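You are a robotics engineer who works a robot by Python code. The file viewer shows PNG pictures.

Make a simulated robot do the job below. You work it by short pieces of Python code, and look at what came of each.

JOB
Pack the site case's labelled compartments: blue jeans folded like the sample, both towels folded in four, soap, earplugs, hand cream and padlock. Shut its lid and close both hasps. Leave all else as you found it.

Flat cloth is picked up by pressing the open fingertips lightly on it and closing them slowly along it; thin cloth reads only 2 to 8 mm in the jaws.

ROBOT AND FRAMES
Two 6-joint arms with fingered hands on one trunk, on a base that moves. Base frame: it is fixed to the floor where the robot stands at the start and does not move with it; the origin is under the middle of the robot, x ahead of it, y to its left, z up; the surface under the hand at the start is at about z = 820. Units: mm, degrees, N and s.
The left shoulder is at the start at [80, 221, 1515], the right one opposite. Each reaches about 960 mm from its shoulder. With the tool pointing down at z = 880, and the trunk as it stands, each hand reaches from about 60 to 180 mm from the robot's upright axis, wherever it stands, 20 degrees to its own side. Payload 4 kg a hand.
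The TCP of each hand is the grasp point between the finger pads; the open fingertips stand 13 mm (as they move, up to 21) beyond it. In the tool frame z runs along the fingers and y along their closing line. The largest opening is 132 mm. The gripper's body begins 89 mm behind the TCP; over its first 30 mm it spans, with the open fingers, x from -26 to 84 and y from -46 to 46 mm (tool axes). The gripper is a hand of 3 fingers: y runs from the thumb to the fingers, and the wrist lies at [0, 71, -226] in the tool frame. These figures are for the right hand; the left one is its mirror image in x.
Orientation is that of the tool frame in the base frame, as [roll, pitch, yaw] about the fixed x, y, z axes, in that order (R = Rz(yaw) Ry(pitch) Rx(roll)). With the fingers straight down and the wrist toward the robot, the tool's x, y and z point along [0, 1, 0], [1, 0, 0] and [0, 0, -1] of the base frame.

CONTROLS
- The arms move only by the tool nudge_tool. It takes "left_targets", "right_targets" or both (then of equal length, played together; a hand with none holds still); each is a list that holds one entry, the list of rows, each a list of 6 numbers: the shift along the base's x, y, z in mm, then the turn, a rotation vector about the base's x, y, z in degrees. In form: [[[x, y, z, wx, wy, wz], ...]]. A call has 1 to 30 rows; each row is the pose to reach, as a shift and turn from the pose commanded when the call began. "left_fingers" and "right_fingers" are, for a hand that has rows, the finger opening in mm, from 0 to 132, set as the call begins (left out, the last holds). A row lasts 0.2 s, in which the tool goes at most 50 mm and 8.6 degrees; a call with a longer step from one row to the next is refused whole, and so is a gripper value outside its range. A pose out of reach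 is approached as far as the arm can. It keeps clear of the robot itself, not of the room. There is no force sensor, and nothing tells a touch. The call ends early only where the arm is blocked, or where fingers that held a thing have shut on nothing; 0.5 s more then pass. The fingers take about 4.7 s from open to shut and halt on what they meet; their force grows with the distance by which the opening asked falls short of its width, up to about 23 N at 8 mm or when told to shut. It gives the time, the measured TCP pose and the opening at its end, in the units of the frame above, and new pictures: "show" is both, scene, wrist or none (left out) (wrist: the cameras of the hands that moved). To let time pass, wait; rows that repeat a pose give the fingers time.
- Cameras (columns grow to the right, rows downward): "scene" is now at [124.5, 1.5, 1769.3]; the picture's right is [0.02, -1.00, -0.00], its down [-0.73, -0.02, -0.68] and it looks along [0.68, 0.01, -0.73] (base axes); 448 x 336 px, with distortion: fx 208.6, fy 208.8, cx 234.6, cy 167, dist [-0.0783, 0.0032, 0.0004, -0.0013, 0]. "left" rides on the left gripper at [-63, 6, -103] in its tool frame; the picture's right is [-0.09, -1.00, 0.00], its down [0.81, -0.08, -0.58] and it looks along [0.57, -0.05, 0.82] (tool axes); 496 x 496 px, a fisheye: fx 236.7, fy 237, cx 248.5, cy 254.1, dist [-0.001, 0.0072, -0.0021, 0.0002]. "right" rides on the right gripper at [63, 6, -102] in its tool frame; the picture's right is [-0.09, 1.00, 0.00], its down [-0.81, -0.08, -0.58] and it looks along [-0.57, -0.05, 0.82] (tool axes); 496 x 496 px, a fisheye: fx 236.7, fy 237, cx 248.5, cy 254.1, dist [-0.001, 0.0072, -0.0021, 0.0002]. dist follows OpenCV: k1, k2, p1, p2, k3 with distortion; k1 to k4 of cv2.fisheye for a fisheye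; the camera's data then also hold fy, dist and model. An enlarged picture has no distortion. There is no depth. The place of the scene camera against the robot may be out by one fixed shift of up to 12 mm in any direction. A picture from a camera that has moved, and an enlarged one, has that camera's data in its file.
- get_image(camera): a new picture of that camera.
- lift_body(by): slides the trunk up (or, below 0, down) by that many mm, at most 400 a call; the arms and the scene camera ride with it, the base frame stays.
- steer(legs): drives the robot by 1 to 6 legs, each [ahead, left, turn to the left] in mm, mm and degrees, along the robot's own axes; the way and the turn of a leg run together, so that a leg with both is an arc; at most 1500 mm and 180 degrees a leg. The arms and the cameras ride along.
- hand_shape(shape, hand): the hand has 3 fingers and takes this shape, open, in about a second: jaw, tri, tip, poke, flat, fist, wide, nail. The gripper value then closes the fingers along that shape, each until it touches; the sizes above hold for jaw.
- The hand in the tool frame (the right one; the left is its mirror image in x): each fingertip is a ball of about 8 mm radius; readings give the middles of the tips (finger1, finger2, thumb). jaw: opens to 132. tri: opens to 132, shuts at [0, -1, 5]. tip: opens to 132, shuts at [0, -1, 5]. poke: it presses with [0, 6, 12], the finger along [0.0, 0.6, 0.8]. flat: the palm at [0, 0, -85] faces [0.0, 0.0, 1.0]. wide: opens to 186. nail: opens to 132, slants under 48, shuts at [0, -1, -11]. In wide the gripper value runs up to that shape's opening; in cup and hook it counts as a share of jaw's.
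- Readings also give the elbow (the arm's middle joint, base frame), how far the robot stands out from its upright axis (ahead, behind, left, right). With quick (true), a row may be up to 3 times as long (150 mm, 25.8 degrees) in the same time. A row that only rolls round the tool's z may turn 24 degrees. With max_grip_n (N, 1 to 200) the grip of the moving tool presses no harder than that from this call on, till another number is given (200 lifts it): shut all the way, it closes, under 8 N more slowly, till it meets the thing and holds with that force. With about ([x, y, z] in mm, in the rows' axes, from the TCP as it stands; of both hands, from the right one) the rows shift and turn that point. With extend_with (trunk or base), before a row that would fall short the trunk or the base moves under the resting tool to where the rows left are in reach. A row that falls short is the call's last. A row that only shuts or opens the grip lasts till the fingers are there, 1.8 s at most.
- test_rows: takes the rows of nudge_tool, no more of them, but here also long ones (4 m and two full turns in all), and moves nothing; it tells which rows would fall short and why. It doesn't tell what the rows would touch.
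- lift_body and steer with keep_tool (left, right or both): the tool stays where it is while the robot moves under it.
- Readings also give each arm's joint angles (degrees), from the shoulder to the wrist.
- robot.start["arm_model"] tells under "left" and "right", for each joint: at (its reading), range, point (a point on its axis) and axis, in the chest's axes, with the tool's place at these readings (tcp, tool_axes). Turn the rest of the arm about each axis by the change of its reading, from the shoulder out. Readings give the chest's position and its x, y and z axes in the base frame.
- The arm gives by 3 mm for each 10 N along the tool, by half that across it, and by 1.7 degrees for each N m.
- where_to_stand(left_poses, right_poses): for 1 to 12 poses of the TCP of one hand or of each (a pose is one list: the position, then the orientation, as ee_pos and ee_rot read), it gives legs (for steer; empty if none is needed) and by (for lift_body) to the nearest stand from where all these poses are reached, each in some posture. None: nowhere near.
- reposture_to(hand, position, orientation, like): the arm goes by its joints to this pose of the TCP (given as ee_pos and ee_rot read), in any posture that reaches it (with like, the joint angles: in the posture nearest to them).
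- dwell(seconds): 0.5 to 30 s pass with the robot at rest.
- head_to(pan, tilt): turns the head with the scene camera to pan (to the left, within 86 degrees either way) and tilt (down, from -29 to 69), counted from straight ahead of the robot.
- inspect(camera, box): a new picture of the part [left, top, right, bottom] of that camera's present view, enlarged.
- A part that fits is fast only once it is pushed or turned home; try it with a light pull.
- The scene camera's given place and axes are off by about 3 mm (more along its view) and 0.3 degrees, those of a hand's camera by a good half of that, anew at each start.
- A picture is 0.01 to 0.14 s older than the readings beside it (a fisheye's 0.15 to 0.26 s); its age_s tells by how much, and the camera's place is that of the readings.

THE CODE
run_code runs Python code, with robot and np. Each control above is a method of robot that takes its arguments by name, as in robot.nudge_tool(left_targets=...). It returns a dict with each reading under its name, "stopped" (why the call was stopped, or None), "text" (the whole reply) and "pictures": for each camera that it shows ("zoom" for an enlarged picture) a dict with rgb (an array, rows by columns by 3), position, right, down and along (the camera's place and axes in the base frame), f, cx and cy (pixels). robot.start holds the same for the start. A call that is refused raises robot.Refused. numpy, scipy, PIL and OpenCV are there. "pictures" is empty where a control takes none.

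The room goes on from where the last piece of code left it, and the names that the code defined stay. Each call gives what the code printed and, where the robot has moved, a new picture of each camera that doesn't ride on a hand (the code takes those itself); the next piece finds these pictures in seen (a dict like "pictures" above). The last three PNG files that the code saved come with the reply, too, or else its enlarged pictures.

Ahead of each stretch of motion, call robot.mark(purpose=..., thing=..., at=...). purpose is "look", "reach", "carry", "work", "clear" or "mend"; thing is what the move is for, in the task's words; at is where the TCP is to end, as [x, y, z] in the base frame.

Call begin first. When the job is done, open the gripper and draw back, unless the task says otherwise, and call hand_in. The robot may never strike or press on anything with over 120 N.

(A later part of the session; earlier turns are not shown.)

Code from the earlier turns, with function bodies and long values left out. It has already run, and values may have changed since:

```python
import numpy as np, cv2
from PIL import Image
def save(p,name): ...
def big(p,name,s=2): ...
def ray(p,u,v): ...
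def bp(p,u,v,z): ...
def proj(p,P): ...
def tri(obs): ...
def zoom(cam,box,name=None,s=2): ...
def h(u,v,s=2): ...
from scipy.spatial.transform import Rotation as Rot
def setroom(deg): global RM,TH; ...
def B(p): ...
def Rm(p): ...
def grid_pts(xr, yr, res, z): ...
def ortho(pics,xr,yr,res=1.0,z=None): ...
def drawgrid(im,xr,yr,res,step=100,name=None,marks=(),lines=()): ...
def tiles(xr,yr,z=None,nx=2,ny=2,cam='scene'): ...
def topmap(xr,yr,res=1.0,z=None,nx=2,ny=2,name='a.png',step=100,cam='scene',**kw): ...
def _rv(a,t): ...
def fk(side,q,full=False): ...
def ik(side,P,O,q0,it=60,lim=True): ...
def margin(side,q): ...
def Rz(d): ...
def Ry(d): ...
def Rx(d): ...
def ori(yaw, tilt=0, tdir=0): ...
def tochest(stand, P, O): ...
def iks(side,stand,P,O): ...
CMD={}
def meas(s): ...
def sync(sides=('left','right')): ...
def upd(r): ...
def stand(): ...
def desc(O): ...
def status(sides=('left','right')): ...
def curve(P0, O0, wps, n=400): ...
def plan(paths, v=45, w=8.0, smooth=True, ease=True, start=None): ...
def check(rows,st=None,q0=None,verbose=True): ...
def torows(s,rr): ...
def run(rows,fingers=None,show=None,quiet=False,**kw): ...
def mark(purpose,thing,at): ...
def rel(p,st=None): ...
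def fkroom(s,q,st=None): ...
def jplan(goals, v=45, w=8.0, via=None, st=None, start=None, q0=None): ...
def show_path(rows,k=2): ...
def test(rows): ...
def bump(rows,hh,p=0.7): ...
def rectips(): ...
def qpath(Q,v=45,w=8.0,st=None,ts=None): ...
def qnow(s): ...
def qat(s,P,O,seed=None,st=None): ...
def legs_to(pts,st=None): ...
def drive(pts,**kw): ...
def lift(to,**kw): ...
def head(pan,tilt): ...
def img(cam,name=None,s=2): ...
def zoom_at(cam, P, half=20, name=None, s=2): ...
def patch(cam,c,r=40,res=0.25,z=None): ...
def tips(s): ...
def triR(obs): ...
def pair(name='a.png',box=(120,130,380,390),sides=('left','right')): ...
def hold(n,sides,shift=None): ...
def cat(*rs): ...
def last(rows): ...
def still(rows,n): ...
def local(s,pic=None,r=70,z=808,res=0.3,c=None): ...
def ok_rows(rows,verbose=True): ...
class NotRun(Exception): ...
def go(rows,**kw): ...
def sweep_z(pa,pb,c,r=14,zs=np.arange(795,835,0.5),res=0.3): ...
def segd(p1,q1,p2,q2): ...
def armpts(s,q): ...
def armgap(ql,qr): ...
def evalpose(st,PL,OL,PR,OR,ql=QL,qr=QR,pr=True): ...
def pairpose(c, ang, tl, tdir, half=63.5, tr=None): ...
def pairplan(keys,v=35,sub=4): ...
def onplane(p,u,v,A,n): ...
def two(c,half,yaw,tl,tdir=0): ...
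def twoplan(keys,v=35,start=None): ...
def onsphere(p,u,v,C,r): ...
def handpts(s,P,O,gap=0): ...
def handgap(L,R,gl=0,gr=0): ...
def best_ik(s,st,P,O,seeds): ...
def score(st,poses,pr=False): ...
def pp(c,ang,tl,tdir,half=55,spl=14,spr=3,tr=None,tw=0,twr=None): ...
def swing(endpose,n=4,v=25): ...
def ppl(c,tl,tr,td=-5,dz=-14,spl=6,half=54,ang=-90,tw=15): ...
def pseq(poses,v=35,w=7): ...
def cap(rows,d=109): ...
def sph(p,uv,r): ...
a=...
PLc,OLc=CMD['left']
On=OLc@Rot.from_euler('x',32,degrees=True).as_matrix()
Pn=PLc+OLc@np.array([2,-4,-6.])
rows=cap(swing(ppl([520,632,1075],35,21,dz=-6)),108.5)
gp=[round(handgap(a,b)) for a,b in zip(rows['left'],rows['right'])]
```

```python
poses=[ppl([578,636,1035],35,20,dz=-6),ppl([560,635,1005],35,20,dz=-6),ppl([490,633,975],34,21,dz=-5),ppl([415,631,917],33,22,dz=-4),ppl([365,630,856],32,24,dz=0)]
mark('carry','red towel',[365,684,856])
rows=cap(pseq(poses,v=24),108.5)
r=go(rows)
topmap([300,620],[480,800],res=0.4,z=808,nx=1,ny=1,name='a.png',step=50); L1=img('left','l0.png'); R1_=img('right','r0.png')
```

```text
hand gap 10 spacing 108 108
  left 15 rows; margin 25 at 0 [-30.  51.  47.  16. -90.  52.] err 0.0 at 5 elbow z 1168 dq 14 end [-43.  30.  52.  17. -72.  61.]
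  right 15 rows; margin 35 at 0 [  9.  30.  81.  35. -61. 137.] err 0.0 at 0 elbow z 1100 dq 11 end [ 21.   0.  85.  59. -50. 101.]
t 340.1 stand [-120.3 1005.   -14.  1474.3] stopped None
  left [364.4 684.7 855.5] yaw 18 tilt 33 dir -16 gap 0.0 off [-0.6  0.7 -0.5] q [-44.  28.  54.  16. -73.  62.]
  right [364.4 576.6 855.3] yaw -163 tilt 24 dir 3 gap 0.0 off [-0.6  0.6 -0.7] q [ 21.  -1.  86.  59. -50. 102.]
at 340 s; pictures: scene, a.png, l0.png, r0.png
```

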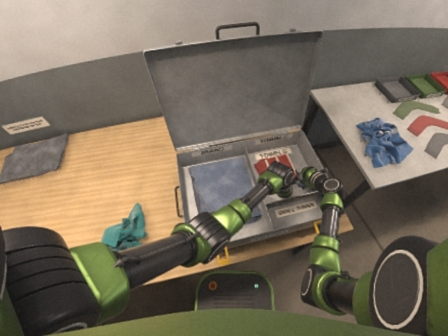

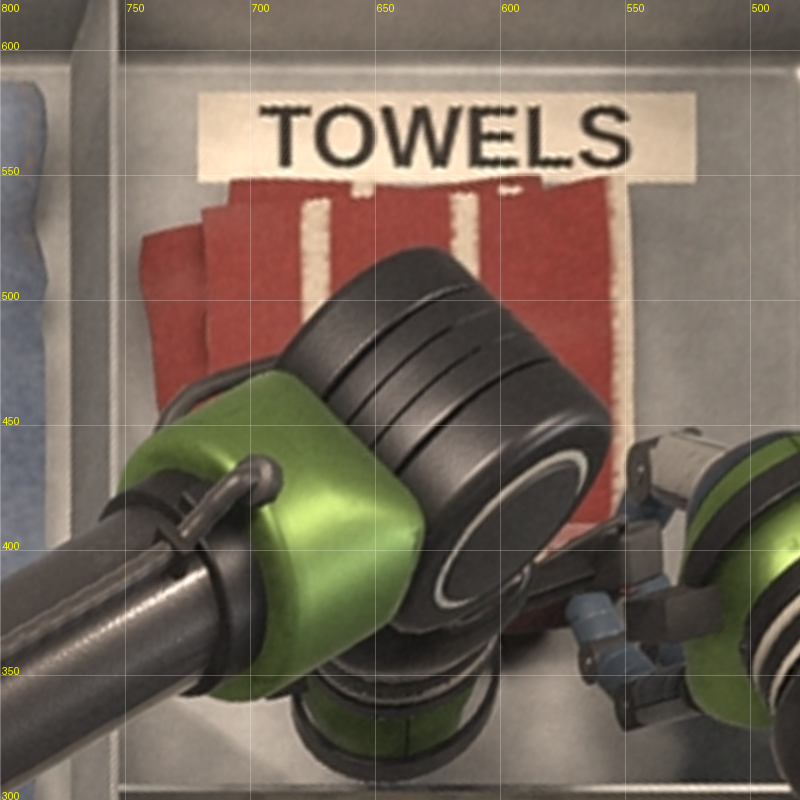

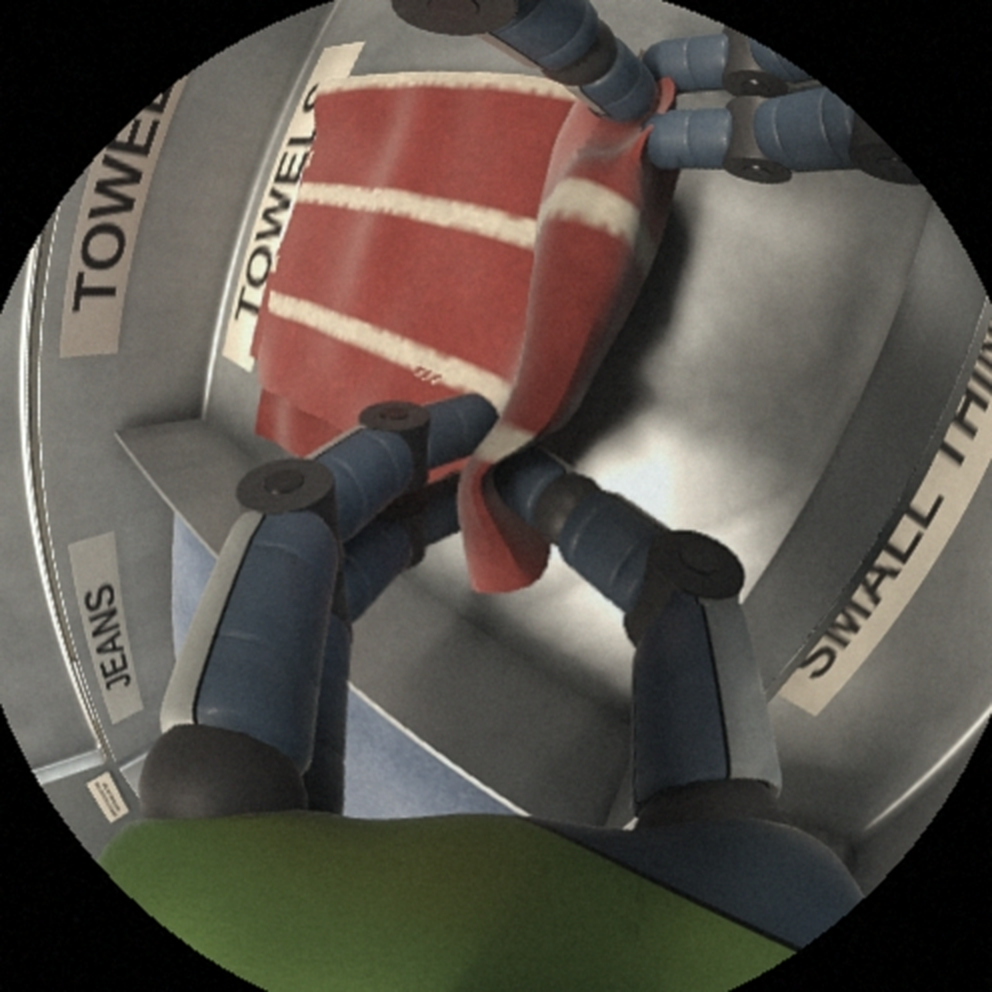

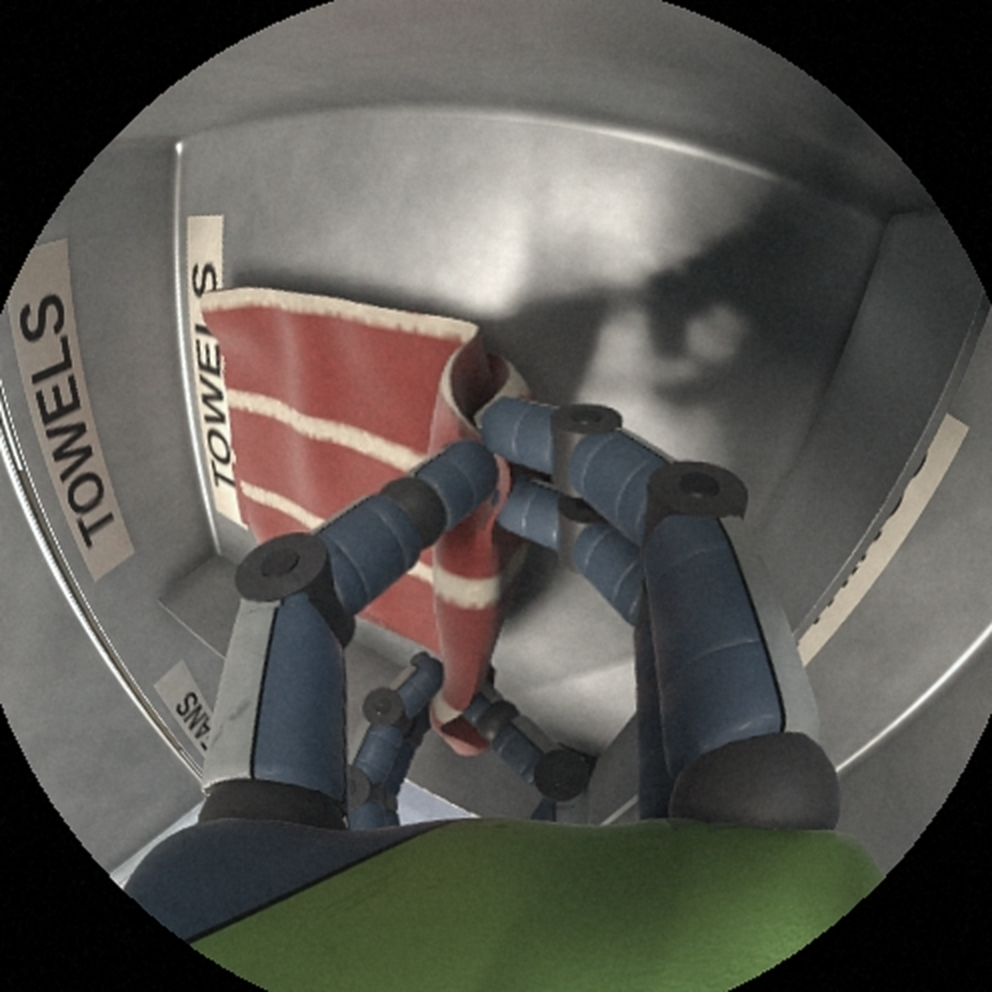

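```python
def overlay(p,lines,name,s=2):
    im=cv2.resize(np.asarray(p['rgb']).astype(np.uint8),None,fx=s,fy=s,interpolation=cv2.INTER_CUBIC)
    for L in lines:
        a,b=np.array(L[0],float),np.array(L[1],float); P=np.array([B(a+(b-a)*t) for t in np.linspace(0,1,30)]); uv=(proj(p,P)+.5)*s-.5
        for u,v in uv:
            if 0<=u<im.shape[1] and 0<=v<im.shape[0]: cv2.circle(im,(int(round(u)),int(round(v))),1,L[2] if len(L)>2 else (255,0,255),-1)
    Image.fromarray(im).save(name); return im
CASE=[((290,471,871),(290,765,871)),((290,471,803),(290,765,803),(0,255,255)),((162,765,871),(605,765,871)),((162,765,803),(605,765,803),(0,255,255)),
      ((162,470,920),(605,470,920),(0,255,0)),((605,470,920),(605,1102,920),(0,255,0)),((162,470,920),(162,1102,920),(0,255,0)),((162,1102,920),(605,1102,920),(0,255,0)),
      ((162,470,803),(605,470,803),(0,255,255)),((605,470,803),(605,765,803),(0,255,255))]
overlay(L1,CASE,'l0.png'); overlay(R1_,CASE,'r0.png');
```

```text
at 340 s; pictures: l0.png, r0.png
```

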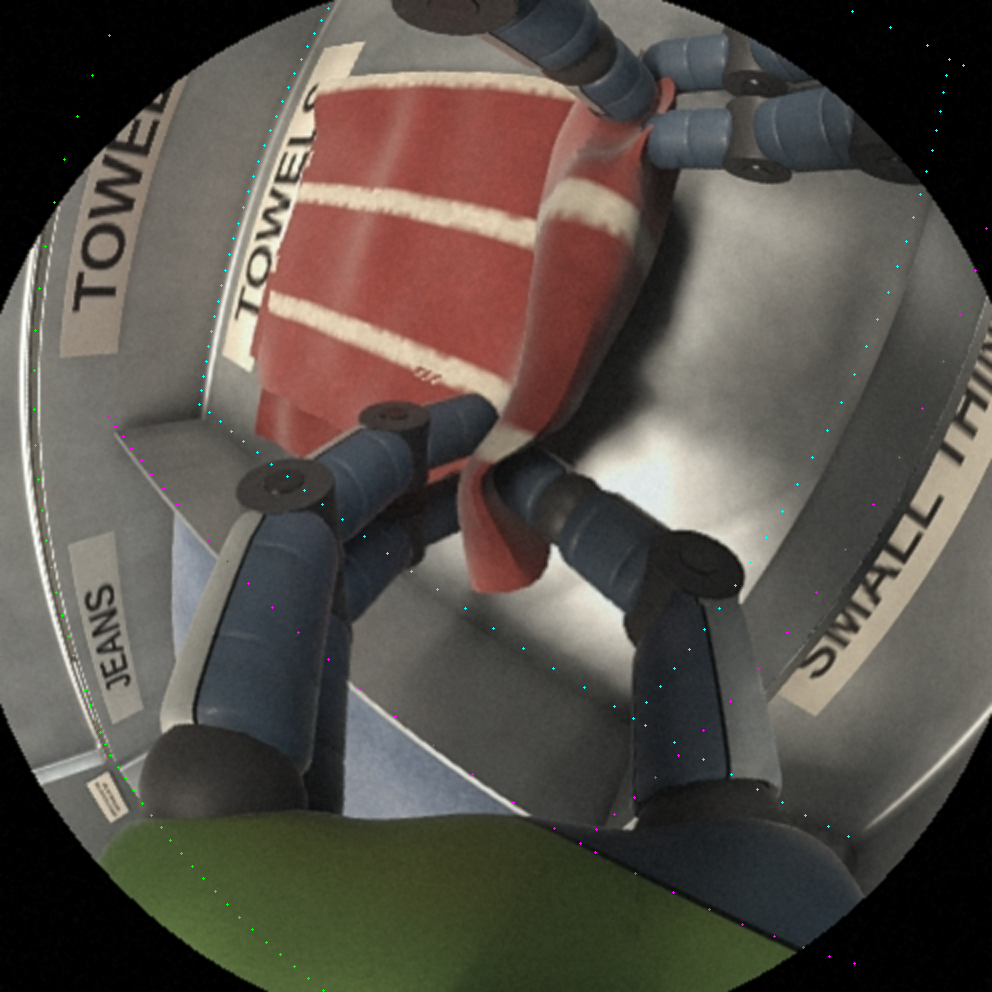

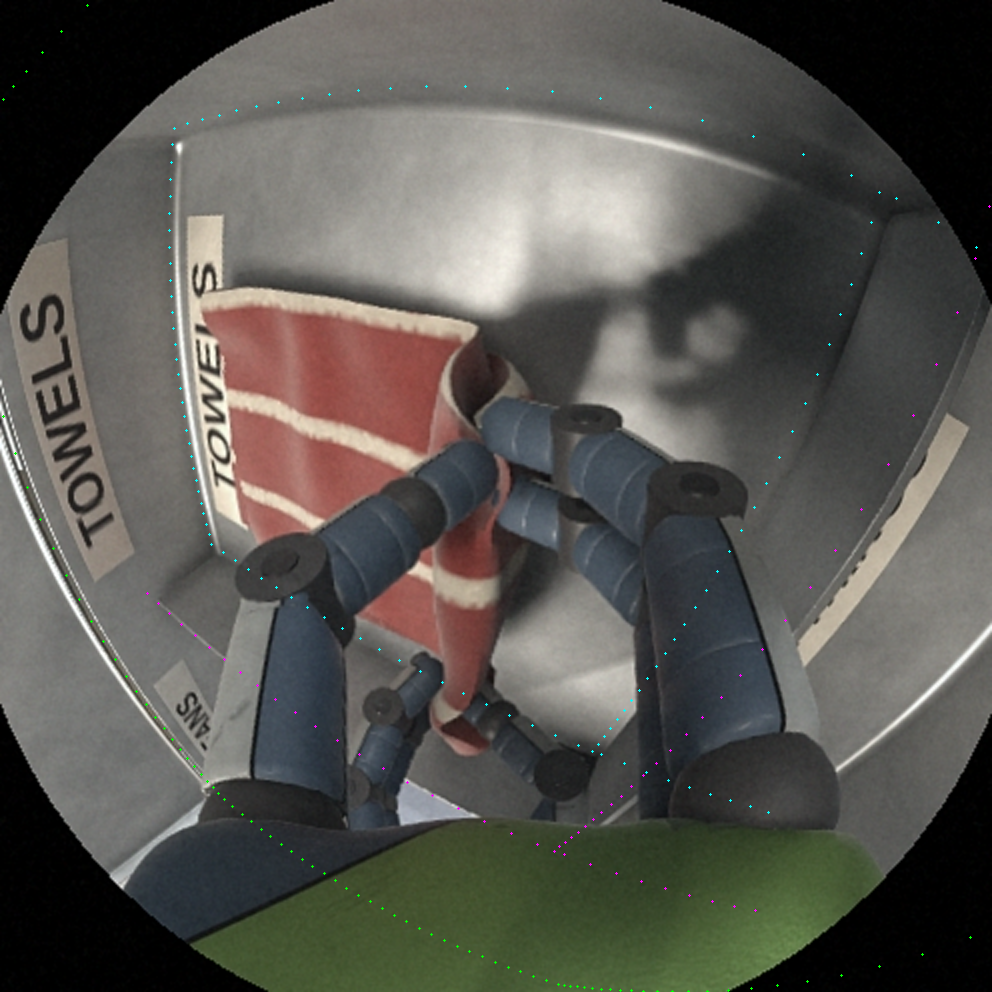

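```python
mark('carry','red towel',[348,684,836])
rows=cap(pseq([ppl([352,630,845],15,13,dz=0,spl=9),ppl([347,630,836],8,8,dz=0,spl=9)],v=15,w=6),108.5)
r=go(rows)
mark('clear','red towel',[375,760,1000])
r=run(hold(1,['left','right']),fingers={'left':20,'right':20})
a=ppl([346,630,885],9,9,dz=0,spl=9)
rows=plan({'left':[a[0],(np.array([380,800,1020.]),ori(40,28,-15))],'right':[a[1],(np.array([370,540,1020.]),ori(-150,18,0))]},v=[18,40])
r=go(rows)
topmap([300,620],[480,800],res=0.4,z=808,nx=1,ny=1,name='a.png',step=50); L1=img('left','l0.png')
```

```text
hand gap 10 spacing 108 108
  left 5 rows; margin 8 at 4 [-37.  50.  10.  38. -72.  45.] err 3.0 at 4 elbow z 1174 dq 23 end [-37.  50.  10.  38. -72.  45.]
  right 5 rows; margin 53 at 4 [ 19.   5.  82.  41. -58. 119.] err 0.0 at 0 elbow z 1101 dq 4 end [ 19.   5.  82.  41. -58. 119.]
NOT RUN: every row is in reach
left 
Traceback (most recent call last):
  File "code133", line 3, in <module>
    r=go(rows)
  File "code31", line 11, in go
    if not ok_rows(rows): raise NotRun()
                          ^^^^^^^^^^^^^^
NotRun
at 340 s; pictures: scene
```

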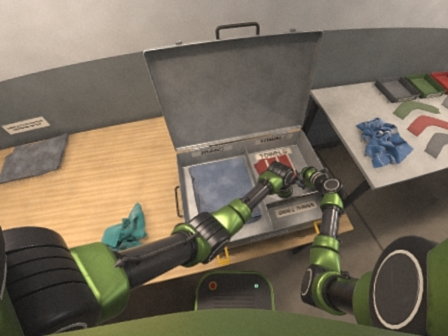

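```python
mark('carry','red towel',[348,684,836])
rows=cap(pseq([ppl([347,630,857],10,9,dz=0,spl=9)],v=15,w=6),108.5)
r=go(rows)
lift(1453)
mark('clear','red towel',[380,800,1020])
r=run(hold(1,['left','right']),fingers={'left':20,'right':20})
a=ppl([346,630,885],10,9,dz=0,spl=9)
rows=plan({'left':[a[0],(np.array([380,800,1020.]),ori(40,28,-15))],'right':[a[1],(np.array([370,540,1020.]),ori(-150,18,0))]},v=[18,40])
r=go(rows)
topmap([300,620],[480,800],res=0.4,z=808,nx=1,ny=1,name='a.png',step=50); L1=img('left','l0.png')
```

```text
hand gap 10 spacing 108 108
  left 4 rows; margin 33 at 3 [-37.  40.  35.  35. -82.  54.] err 0.0 at 0 elbow z 1175 dq 7 end [-37.  40.  35.  35. -82.  54.]
  right 4 rows; margin 52 at 3 [ 19.   4.  86.  41. -60. 120.] err 0.0 at 0 elbow z 1101 dq 5 end [ 19.   4.  86.  41. -60. 120.]
t 341.5 stand [-120.3 1005.   -14.  1474.3] stopped None
  left [346.5 684.9 856.5] yaw 15 tilt 14 dir -44 gap 0.0 off [-0.5  0.9 -0.5] q [-38.  37.  40.  34. -83.  55.]
  right [346.3 576.7 856. ] yaw -165 tilt 10 dir 14 gap 0.0 off [-0.7  0.7 -1. ] q [ 19.   3.  88.  41. -60. 120.]
t 342.4 stand [-120.3 1005.   -14.  1452.7] stopped None
  left [346.9 683.9 836.3] yaw 15 tilt 14 dir -44 gap 0.0 off [0. 0. 0.] q [-38.  37.  40.  34. -84.  56.]
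  right [346.3 576.7 835.1] yaw -165 tilt 10 dir 14 gap 0.0 off [0. 0. 0.] q [ 19.   3.  88.  41. -60. 120.]
t 343.4 stand [-120.3 1005.   -14.  1452.8] stopped None
  left [347.8 684.7 835. ] yaw 15 tilt 14 dir -44 gap 20.5 off [ 0.9  0.8 -1.3] q [-38.  37.  40.  34. -83.  55.]
  right [346.9 576.9 834.5] yaw -165 tilt 9 dir 14 gap 21.6 off [ 0.6  0.3 -0.6] q [ 19.   3.  88.  41. -60. 120.]
  left 9 rows; margin 16 at 8 [-32.  16. 103.  26. -99.  87.] err 0.0 at 4 elbow z 1103 dq 10 end [-32.  16. 103.  26. -99.  87.]
  right 9 rows; margin 31 at 8 [ 24.  11. 106.  47. -84. 118.] err 0.0 at 8 elbow z 1082 dq 4 end [ 24.  11. 106.  47. -84. 118.]
t 346.1 stand [-120.3 1005.   -14.  1452.8] stopped None
  left [ 379.9  800.6 1019. ] yaw 43 tilt 28 dir -15 gap 21.1 off [-0.1  0.6 -1. ] q [-32.  15. 105.  26. -99.  87.]
  right [ 370.3  539.4 1019.4] yaw -149 tilt 18 dir -0 gap 21.3 off [ 0.3 -0.6 -0.6] q [ 24.  10. 107.  47. -84. 118.]
at 346 s; pictures: scene, a.png, l0.png
```

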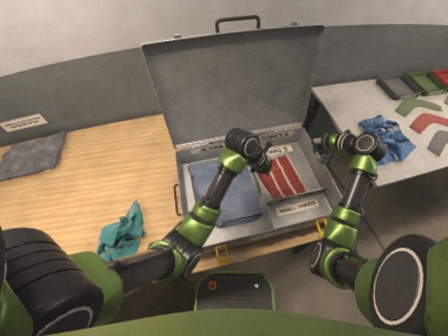

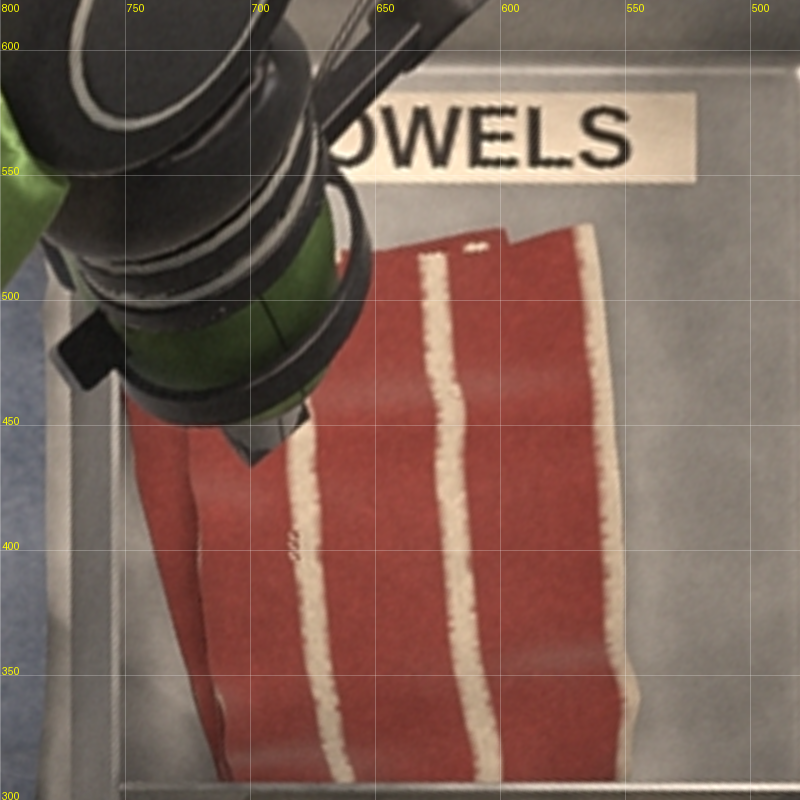

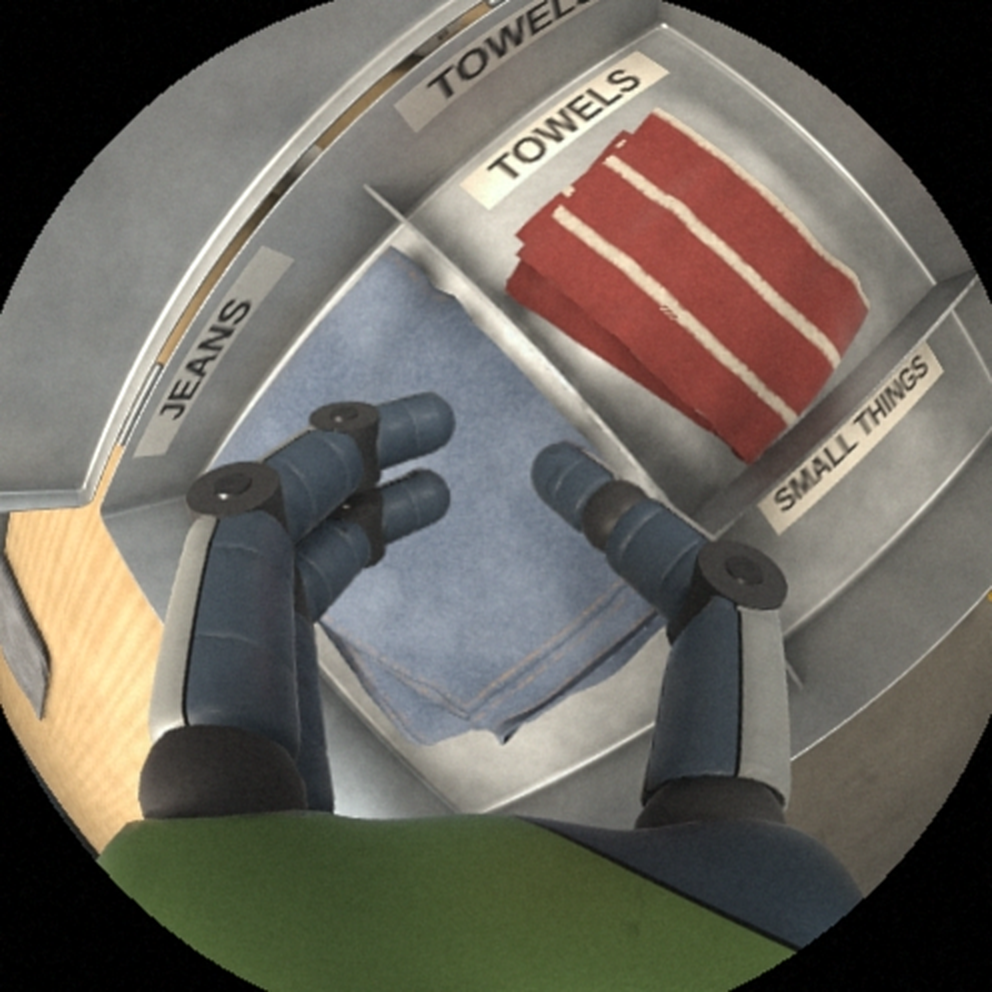

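```python
ZL=zoom('left',[235,40,455,260])
xr=[260,620];yr=[460,800]
drawgrid(ortho([ZL],xr,yr,0.4,808),xr,yr,0.4,50,'a.png')
img('right','r0.png'); zoom('scene',[85,190,165,270],'z0.png');
```

```text
at 346 s; pictures: a.png, r0.png, z0.png
```

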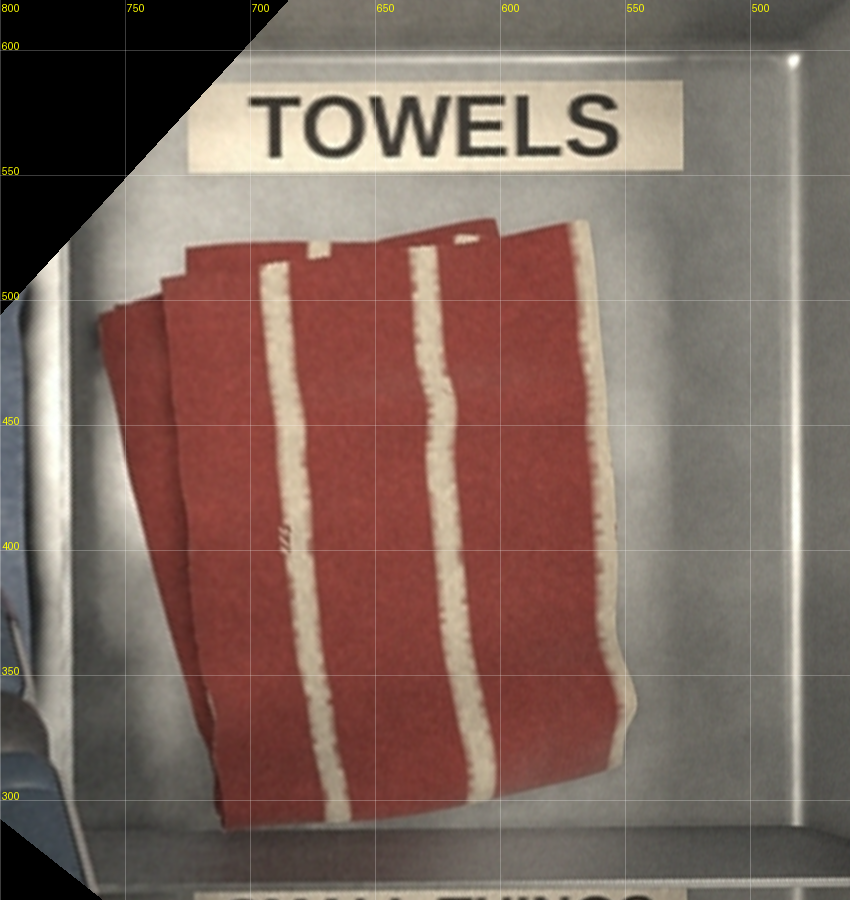

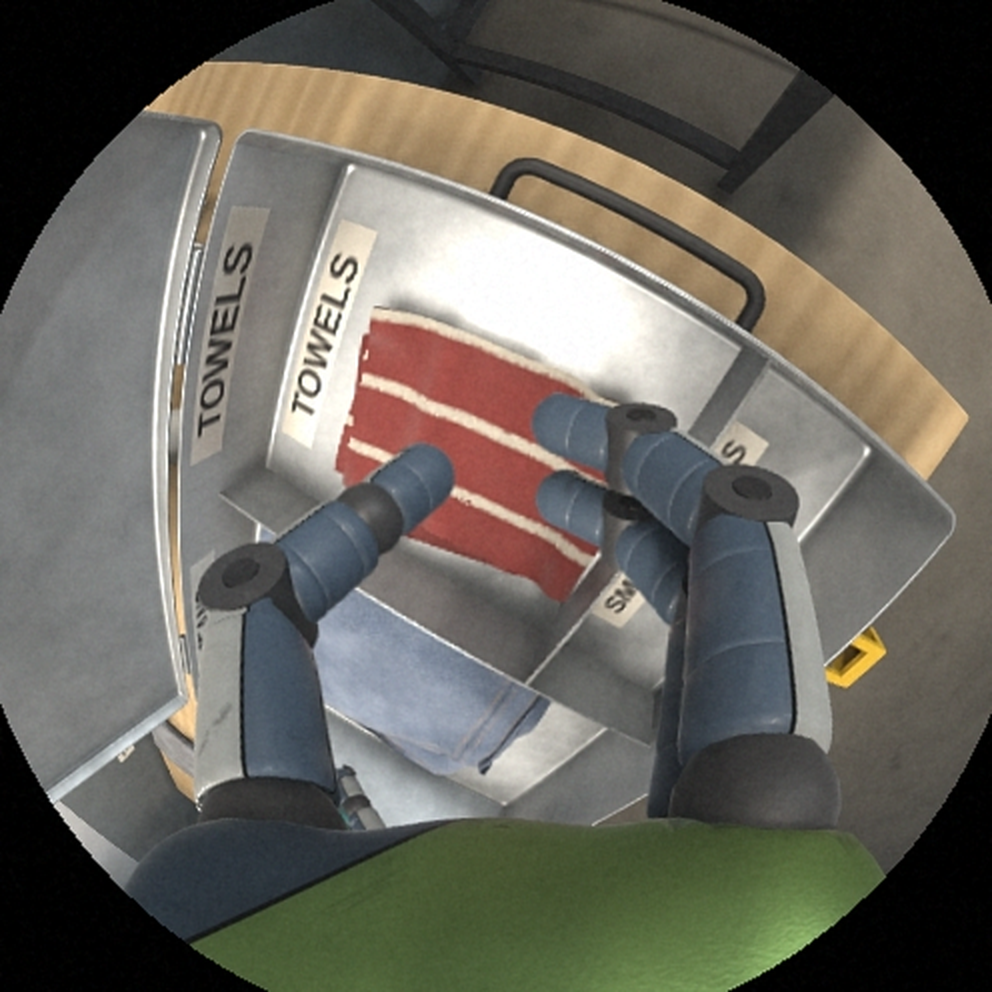

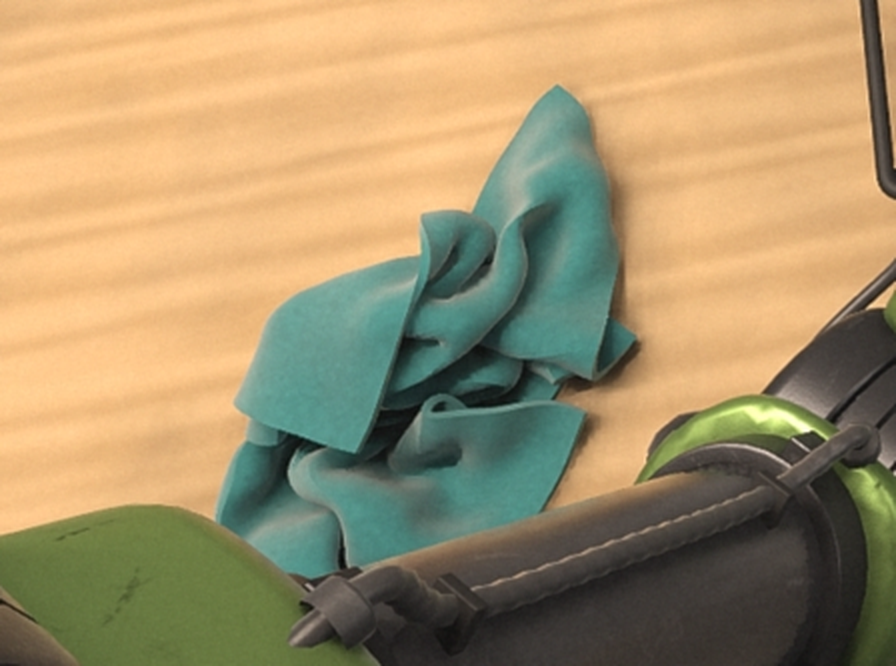

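```python
SL=[[0,10,0,100,0,-85,0],[0,10,0,100,30,-85,60],[-20,20,0,100,20,-70,100]]; SR=[[0,10,0,100,0,-85,0],[-10,10,0,100,-10,-85,-100],[-10,10,0,100,-10,-85,150]]
T1=np.array([430,1332,814.]); T2=np.array([262,1410,864.])
for X in (-250,-190,-130):
  for cz in (1380,1453):
    for Y in (1350,1420):
        st_=(X,Y,0,cz); print(st_)
        score(st_,[((T2,ori(20,65,20)),(T1,ori(-10,20,-10)))],True)
```

```text
(-250, 1350, 0, 1380)
[ 262. 1410.  864.] [-39.  -5. 105. -21. -87.  58.] [-19.  46.  34.  10. -97.  29.] gap 163
(-250, 1420, 0, 1380)
[ 262. 1410.  864.] [-47.   2.  97. -23. -89.  66.] [ -13.   40.   45.    8. -104.   23.] gap 124
(-250, 1350, 0, 1453)
fail [ 262. 1410.  864.] [-39.  -5.  92. -22. -75.  63.] 0 [-19.  48.  19.   9. -85.  27.] 26
[ 262. 1410.  864.] [-39.  -5.  92. -22. -75.  63.] [-19.  48.  19.   9. -85.  27.] gap 208
(-250, 1420, 0, 1453)
fail [ 262. 1410.  864.] [-47.   3.  84. -23. -78.  70.] 0 [-13.  45.  23.   8. -87.  21.] 9
[ 262. 1410.  864.] [-47.   3.  84. -23. -78.  70.] [-13.  45.  23.   8. -87.  21.] gap 190
(-190, 1350, 0, 1380)
[ 262. 1410.  864.] [-47. -12. 111. -23. -89.  65.] [ -21.   31.   60.   11. -108.   33.] gap 141
(-190, 1420, 0, 1380)
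[ 262. 1410.  864.] [-54.  -4. 103. -24. -92.  72.] [ -14.   27.   67.    9. -112.   26.] gap 103
(-190, 1350, 0, 1453)
[ 262. 1410.  864.] [-47. -11.  98. -23. -78.  70.] [-21.  35.  41.  10. -93.  30.] gap 182
(-190, 1420, 0, 1453)
[ 262. 1410.  864.] [-54.  -3.  90. -24. -81.  77.] [-14.  29.  50.   8. -98.  24.] gap 147
(-130, 1350, 0, 1380)
[ 262. 1410.  864.] [-56. -18. 116. -24. -92.  74.] [ -23.   21.   76.   12. -114.   37.] gap 145
(-130, 1420, 0, 1380)
fail [ 262. 1410.  864.] [-63.  -8. 108. -25. -96.  79.] 0 [ -16.   17.   82.   10. -115.   29.] 10
[ 262. 1410.  864.] [-63.  -8. 108. -25. -96.  79.] [ -16.   17.   82.   10. -115.   29.] gap 105
(-130, 1350, 0, 1453)
[ 262. 1410.  864.] [-56. -17. 103. -24. -81.  79.] [ -23.   22.   62.   11. -101.   34.] gap 167
(-130, 1420, 0, 1453)
[ 262. 1410.  864.] [-63.  -8.  95. -25. -85.  85.] [ -16.   18.   69.    9. -105.   27.] gap 131
at 346 s; pictures: none, as the robot has not moved
```

```python
TA=zoom('scene',[92,195,152,262],'z0.png')
mark('reach','teal towel',[345,1260,1020])
drive([(-185,1340,0)])
img('scene','s0.png'); img('left','l0.png')
```

```text
t 348.2 stand [-185.8 1344.     0.5 1452.8] stopped None
  left [ 346.9 1273.8 1019.7] yaw 58 tilt 28 dir -1 gap 21.1 off [0. 0. 0.] q [-32.  15. 105.  26. -99.  86.]
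  right [ 402.  1019.3 1021.2] yaw -135 tilt 18 dir 13 gap 21.3 off [0. 0. 0.] q [ 24.  10. 107.  47. -84. 118.]
at 348 s; pictures: scene, z0.png, s0.png, l0.png
```

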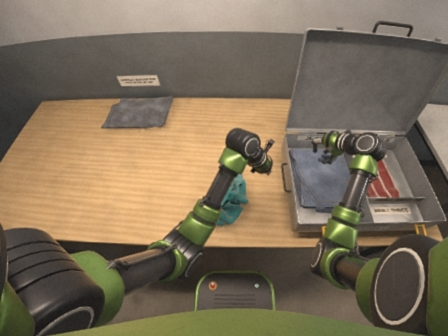

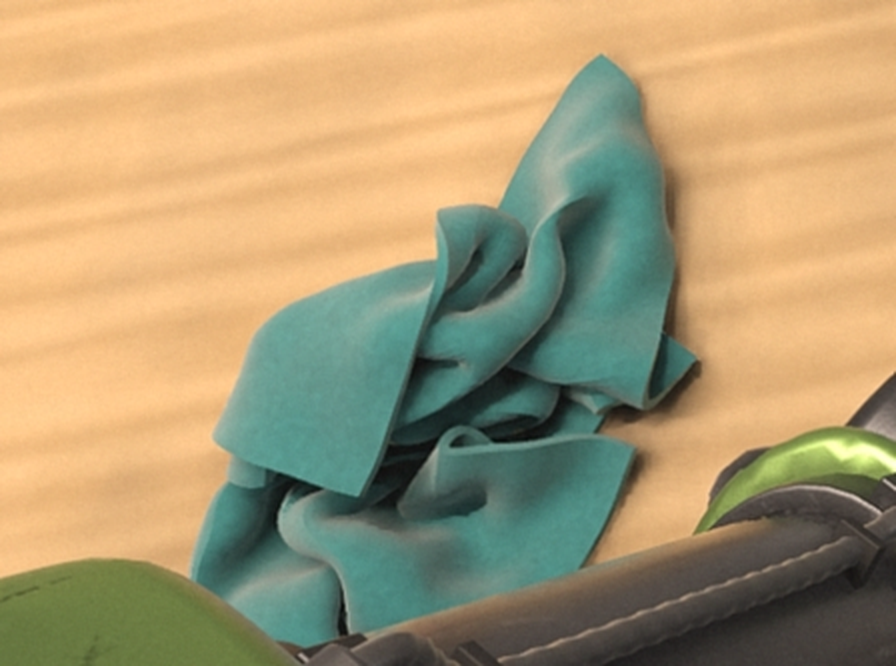

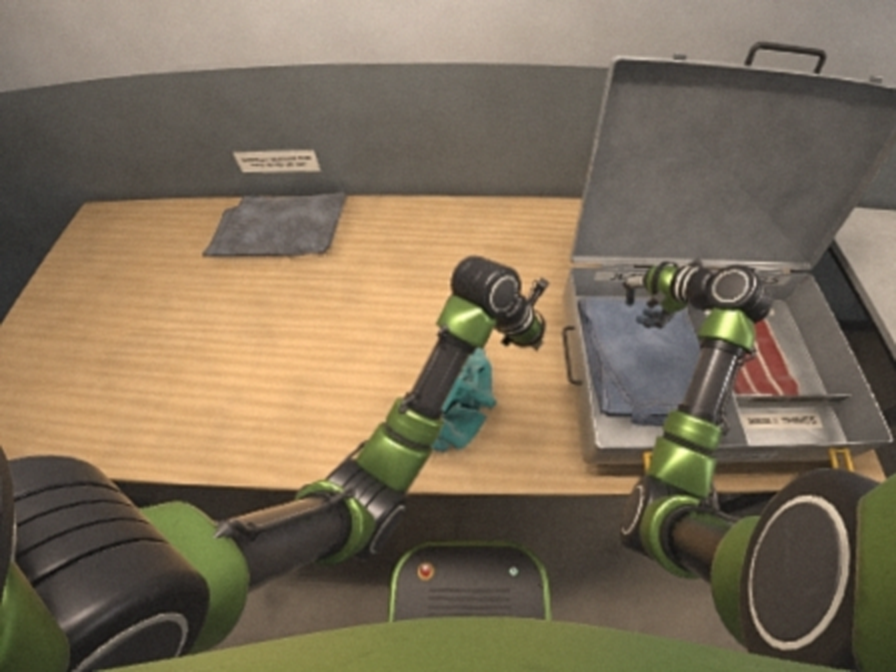

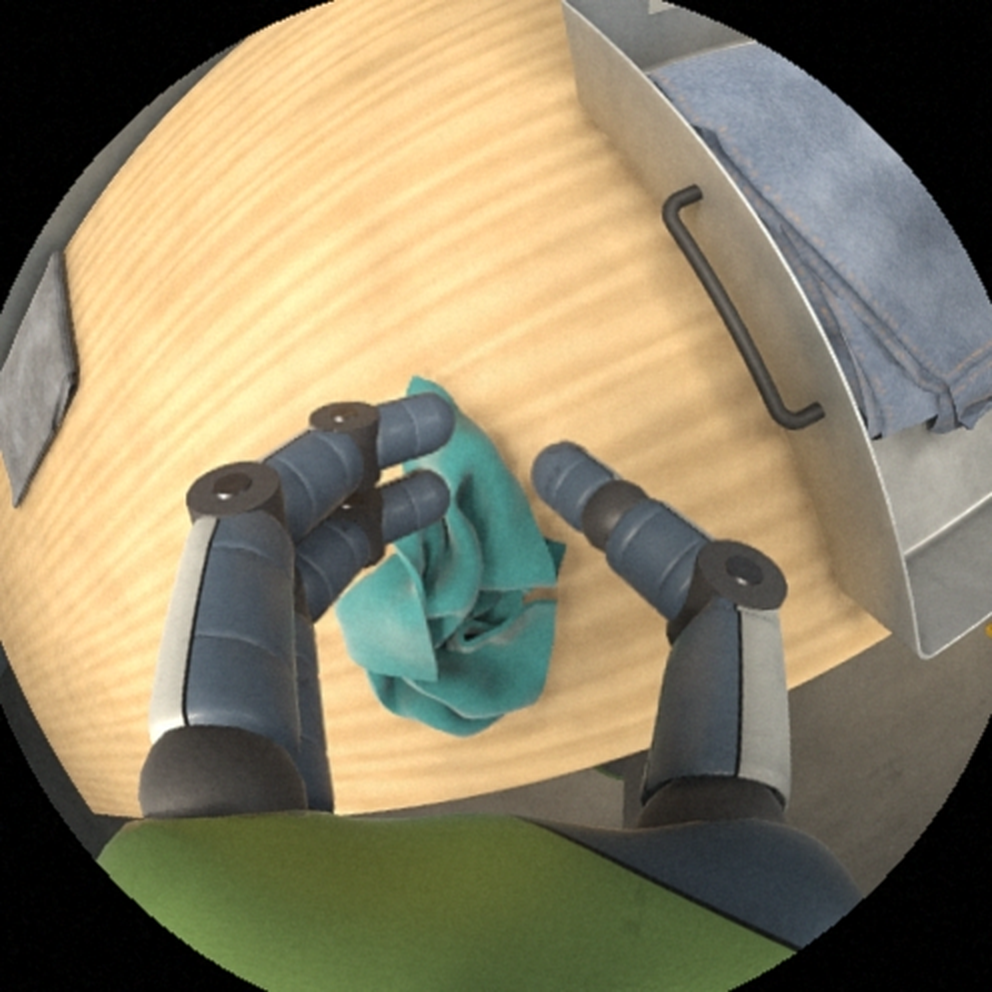

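```python
TB=zoom('left',[130,180,330,380],'l1.png')
```

```text
at 348 s; pictures: l1.png
```

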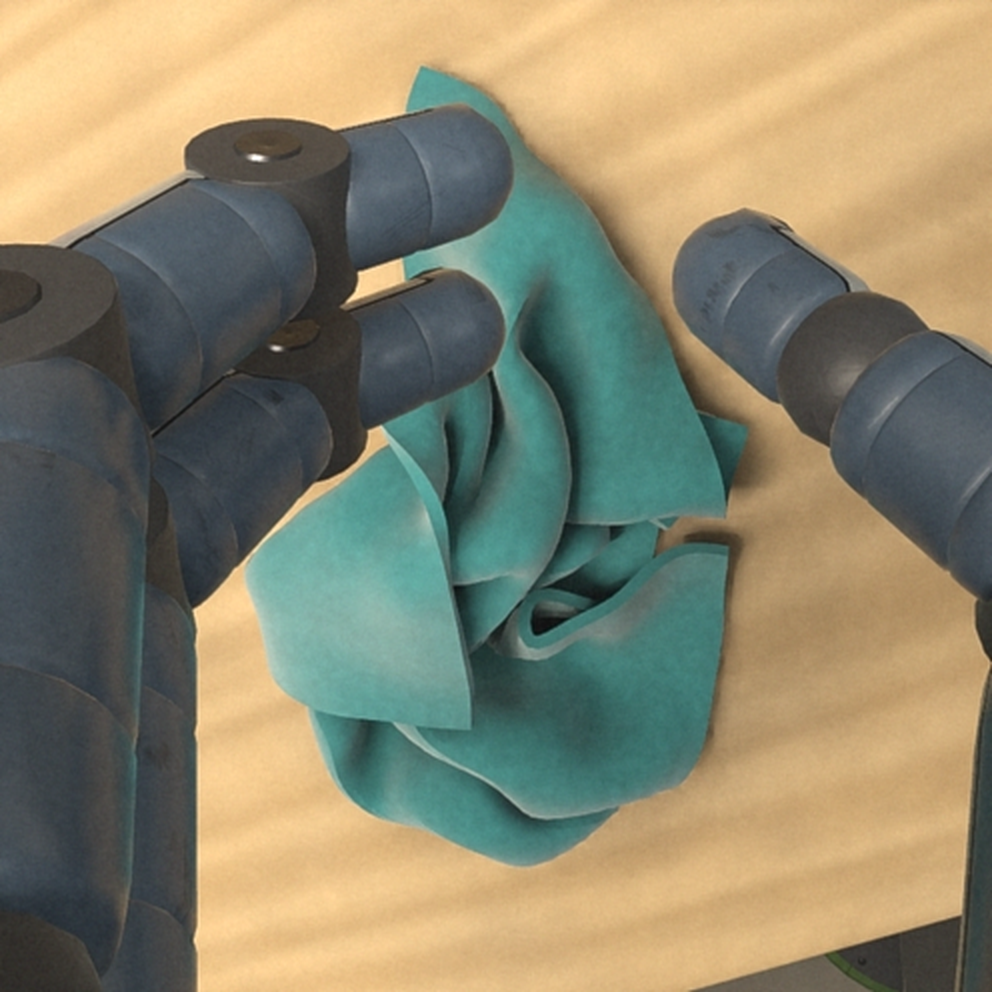

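```python
TP={}
for nm,a,b in [('T1',(602,54),(421,66)),('T2',(360,495),(471,728)),('T3',(636,449),(729,545)),('Tx',(696,358),(747,428)),('fold',(645,408),(726,517)),('flapL',(214,437),(280,688)),('ridge',(437,211),(385,428)),('edge',(415,352),(452,580)),('loop',(440,447),(527,650))]:
    P,e=triR([(TA,*h(*a)),(TB,*h(*b))]); TP[nm]=P; print(nm,P.round(),np.round(e,1))
topmap([120,500],[1240,1560],res=0.4,z=815,nx=1,ny=1,name='a.png',step=50);
xr=[120,500];yr=[1240,1560]
drawgrid(ortho([TA],xr,yr,0.4,825),xr,yr,0.4,50,'b.png');
```

```text
T1 [ 446. 1338.  816.] [9.9 9.9]
T2 [ 246. 1403.  876.] [6. 6.]
T3 [ 254. 1319.  817.] [7.1 7.1]
Tx [ 288. 1296.  812.] [8.2 8.2]
fold [ 266. 1312.  829.] [8.1 8.1]
flapL [ 281. 1456.  882.] [3.5 3.5]
ridge [ 341. 1359.  918.] [5.9 5.9]
edge [ 294. 1377.  891.] [5.8 5.8]
loop [ 260. 1378.  867.] [6.8 6.8]
at 348 s; pictures: a.png, b.png
```

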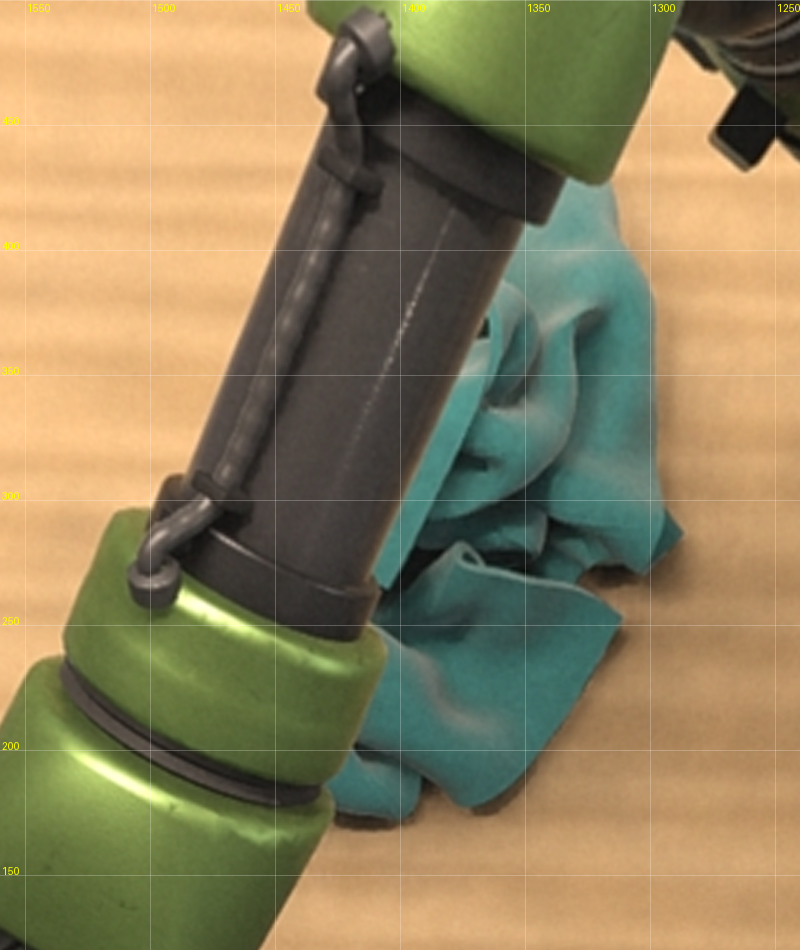

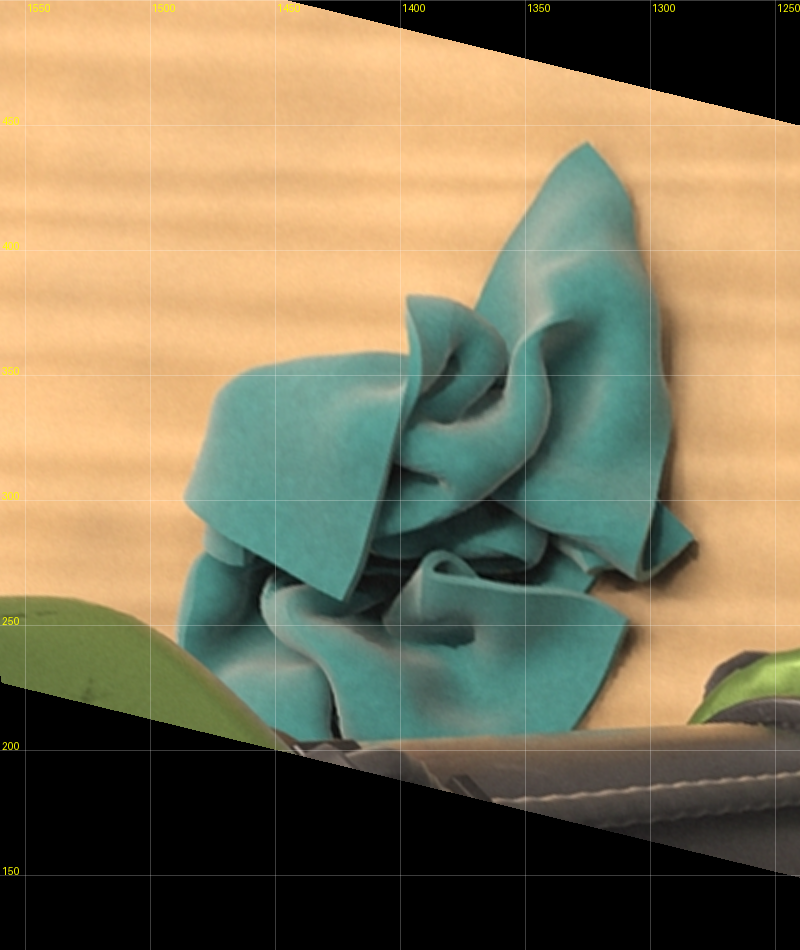

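```python
OLg=ori(0,58,0); PLg=np.array([266,1407,878.]); ORg=ori(-125,8,0); PRg=np.array([418,1332,814.])
rows=plan({'left':[(np.array([250,1370,1000.]),ori(25,45,0)),(PLg-70*OLg[:,2]+[0,0,12],OLg)],'right':[(np.array([410,1190,1000.]),ori(-130,14,5)),(PRg+[0,0,85],ORg)]},v=40)
print([round(handgap(a,b,50,60)) for a,b in zip(rows['left'],rows['right'])])
mark('reach','teal towel',PLg)
r=go(rows,fingers={'left':44,'right':56})
L1=img('left','l0.png'); R1_=img('right','r0.png'); S1=zoom('scene',[185,150,285,240],'z0.png')
```

```text
[155, 147, 146, 151, 158, 166, 156, 148, 143]
  left 9 rows; margin 10 at 2 [ -33.   -2.  123.   15. -105.   66.] err 0.0 at 0 elbow z 1076 dq 7 end [-45. -24. 122. -12. -85.  44.]
  right 9 rows; margin 33 at 0 [ 18.   9. 109.  43. -82. 122.] err 0.0 at 8 elbow z 1088 dq 8 end [-18.  15.  84.  24. -60. 136.]
t 351.3 stand [-185.5 1344.4    0.5 1452.8] stopped None
  left [ 207.5 1404.2  925.4] yaw 0 tilt 58 dir 0 gap 44.7 off [ 0.8 -2.8 -1.7] q [-46. -24. 122. -13. -85.  45.]
  right [ 418.8 1330.2  897.4] yaw -125 tilt 8 dir 1 gap 55.4 off [ 0.8 -1.8 -1.6] q [-18.  14.  85.  24. -60. 136.]
at 351 s; pictures: scene, l0.png, r0.png, z0.png
```

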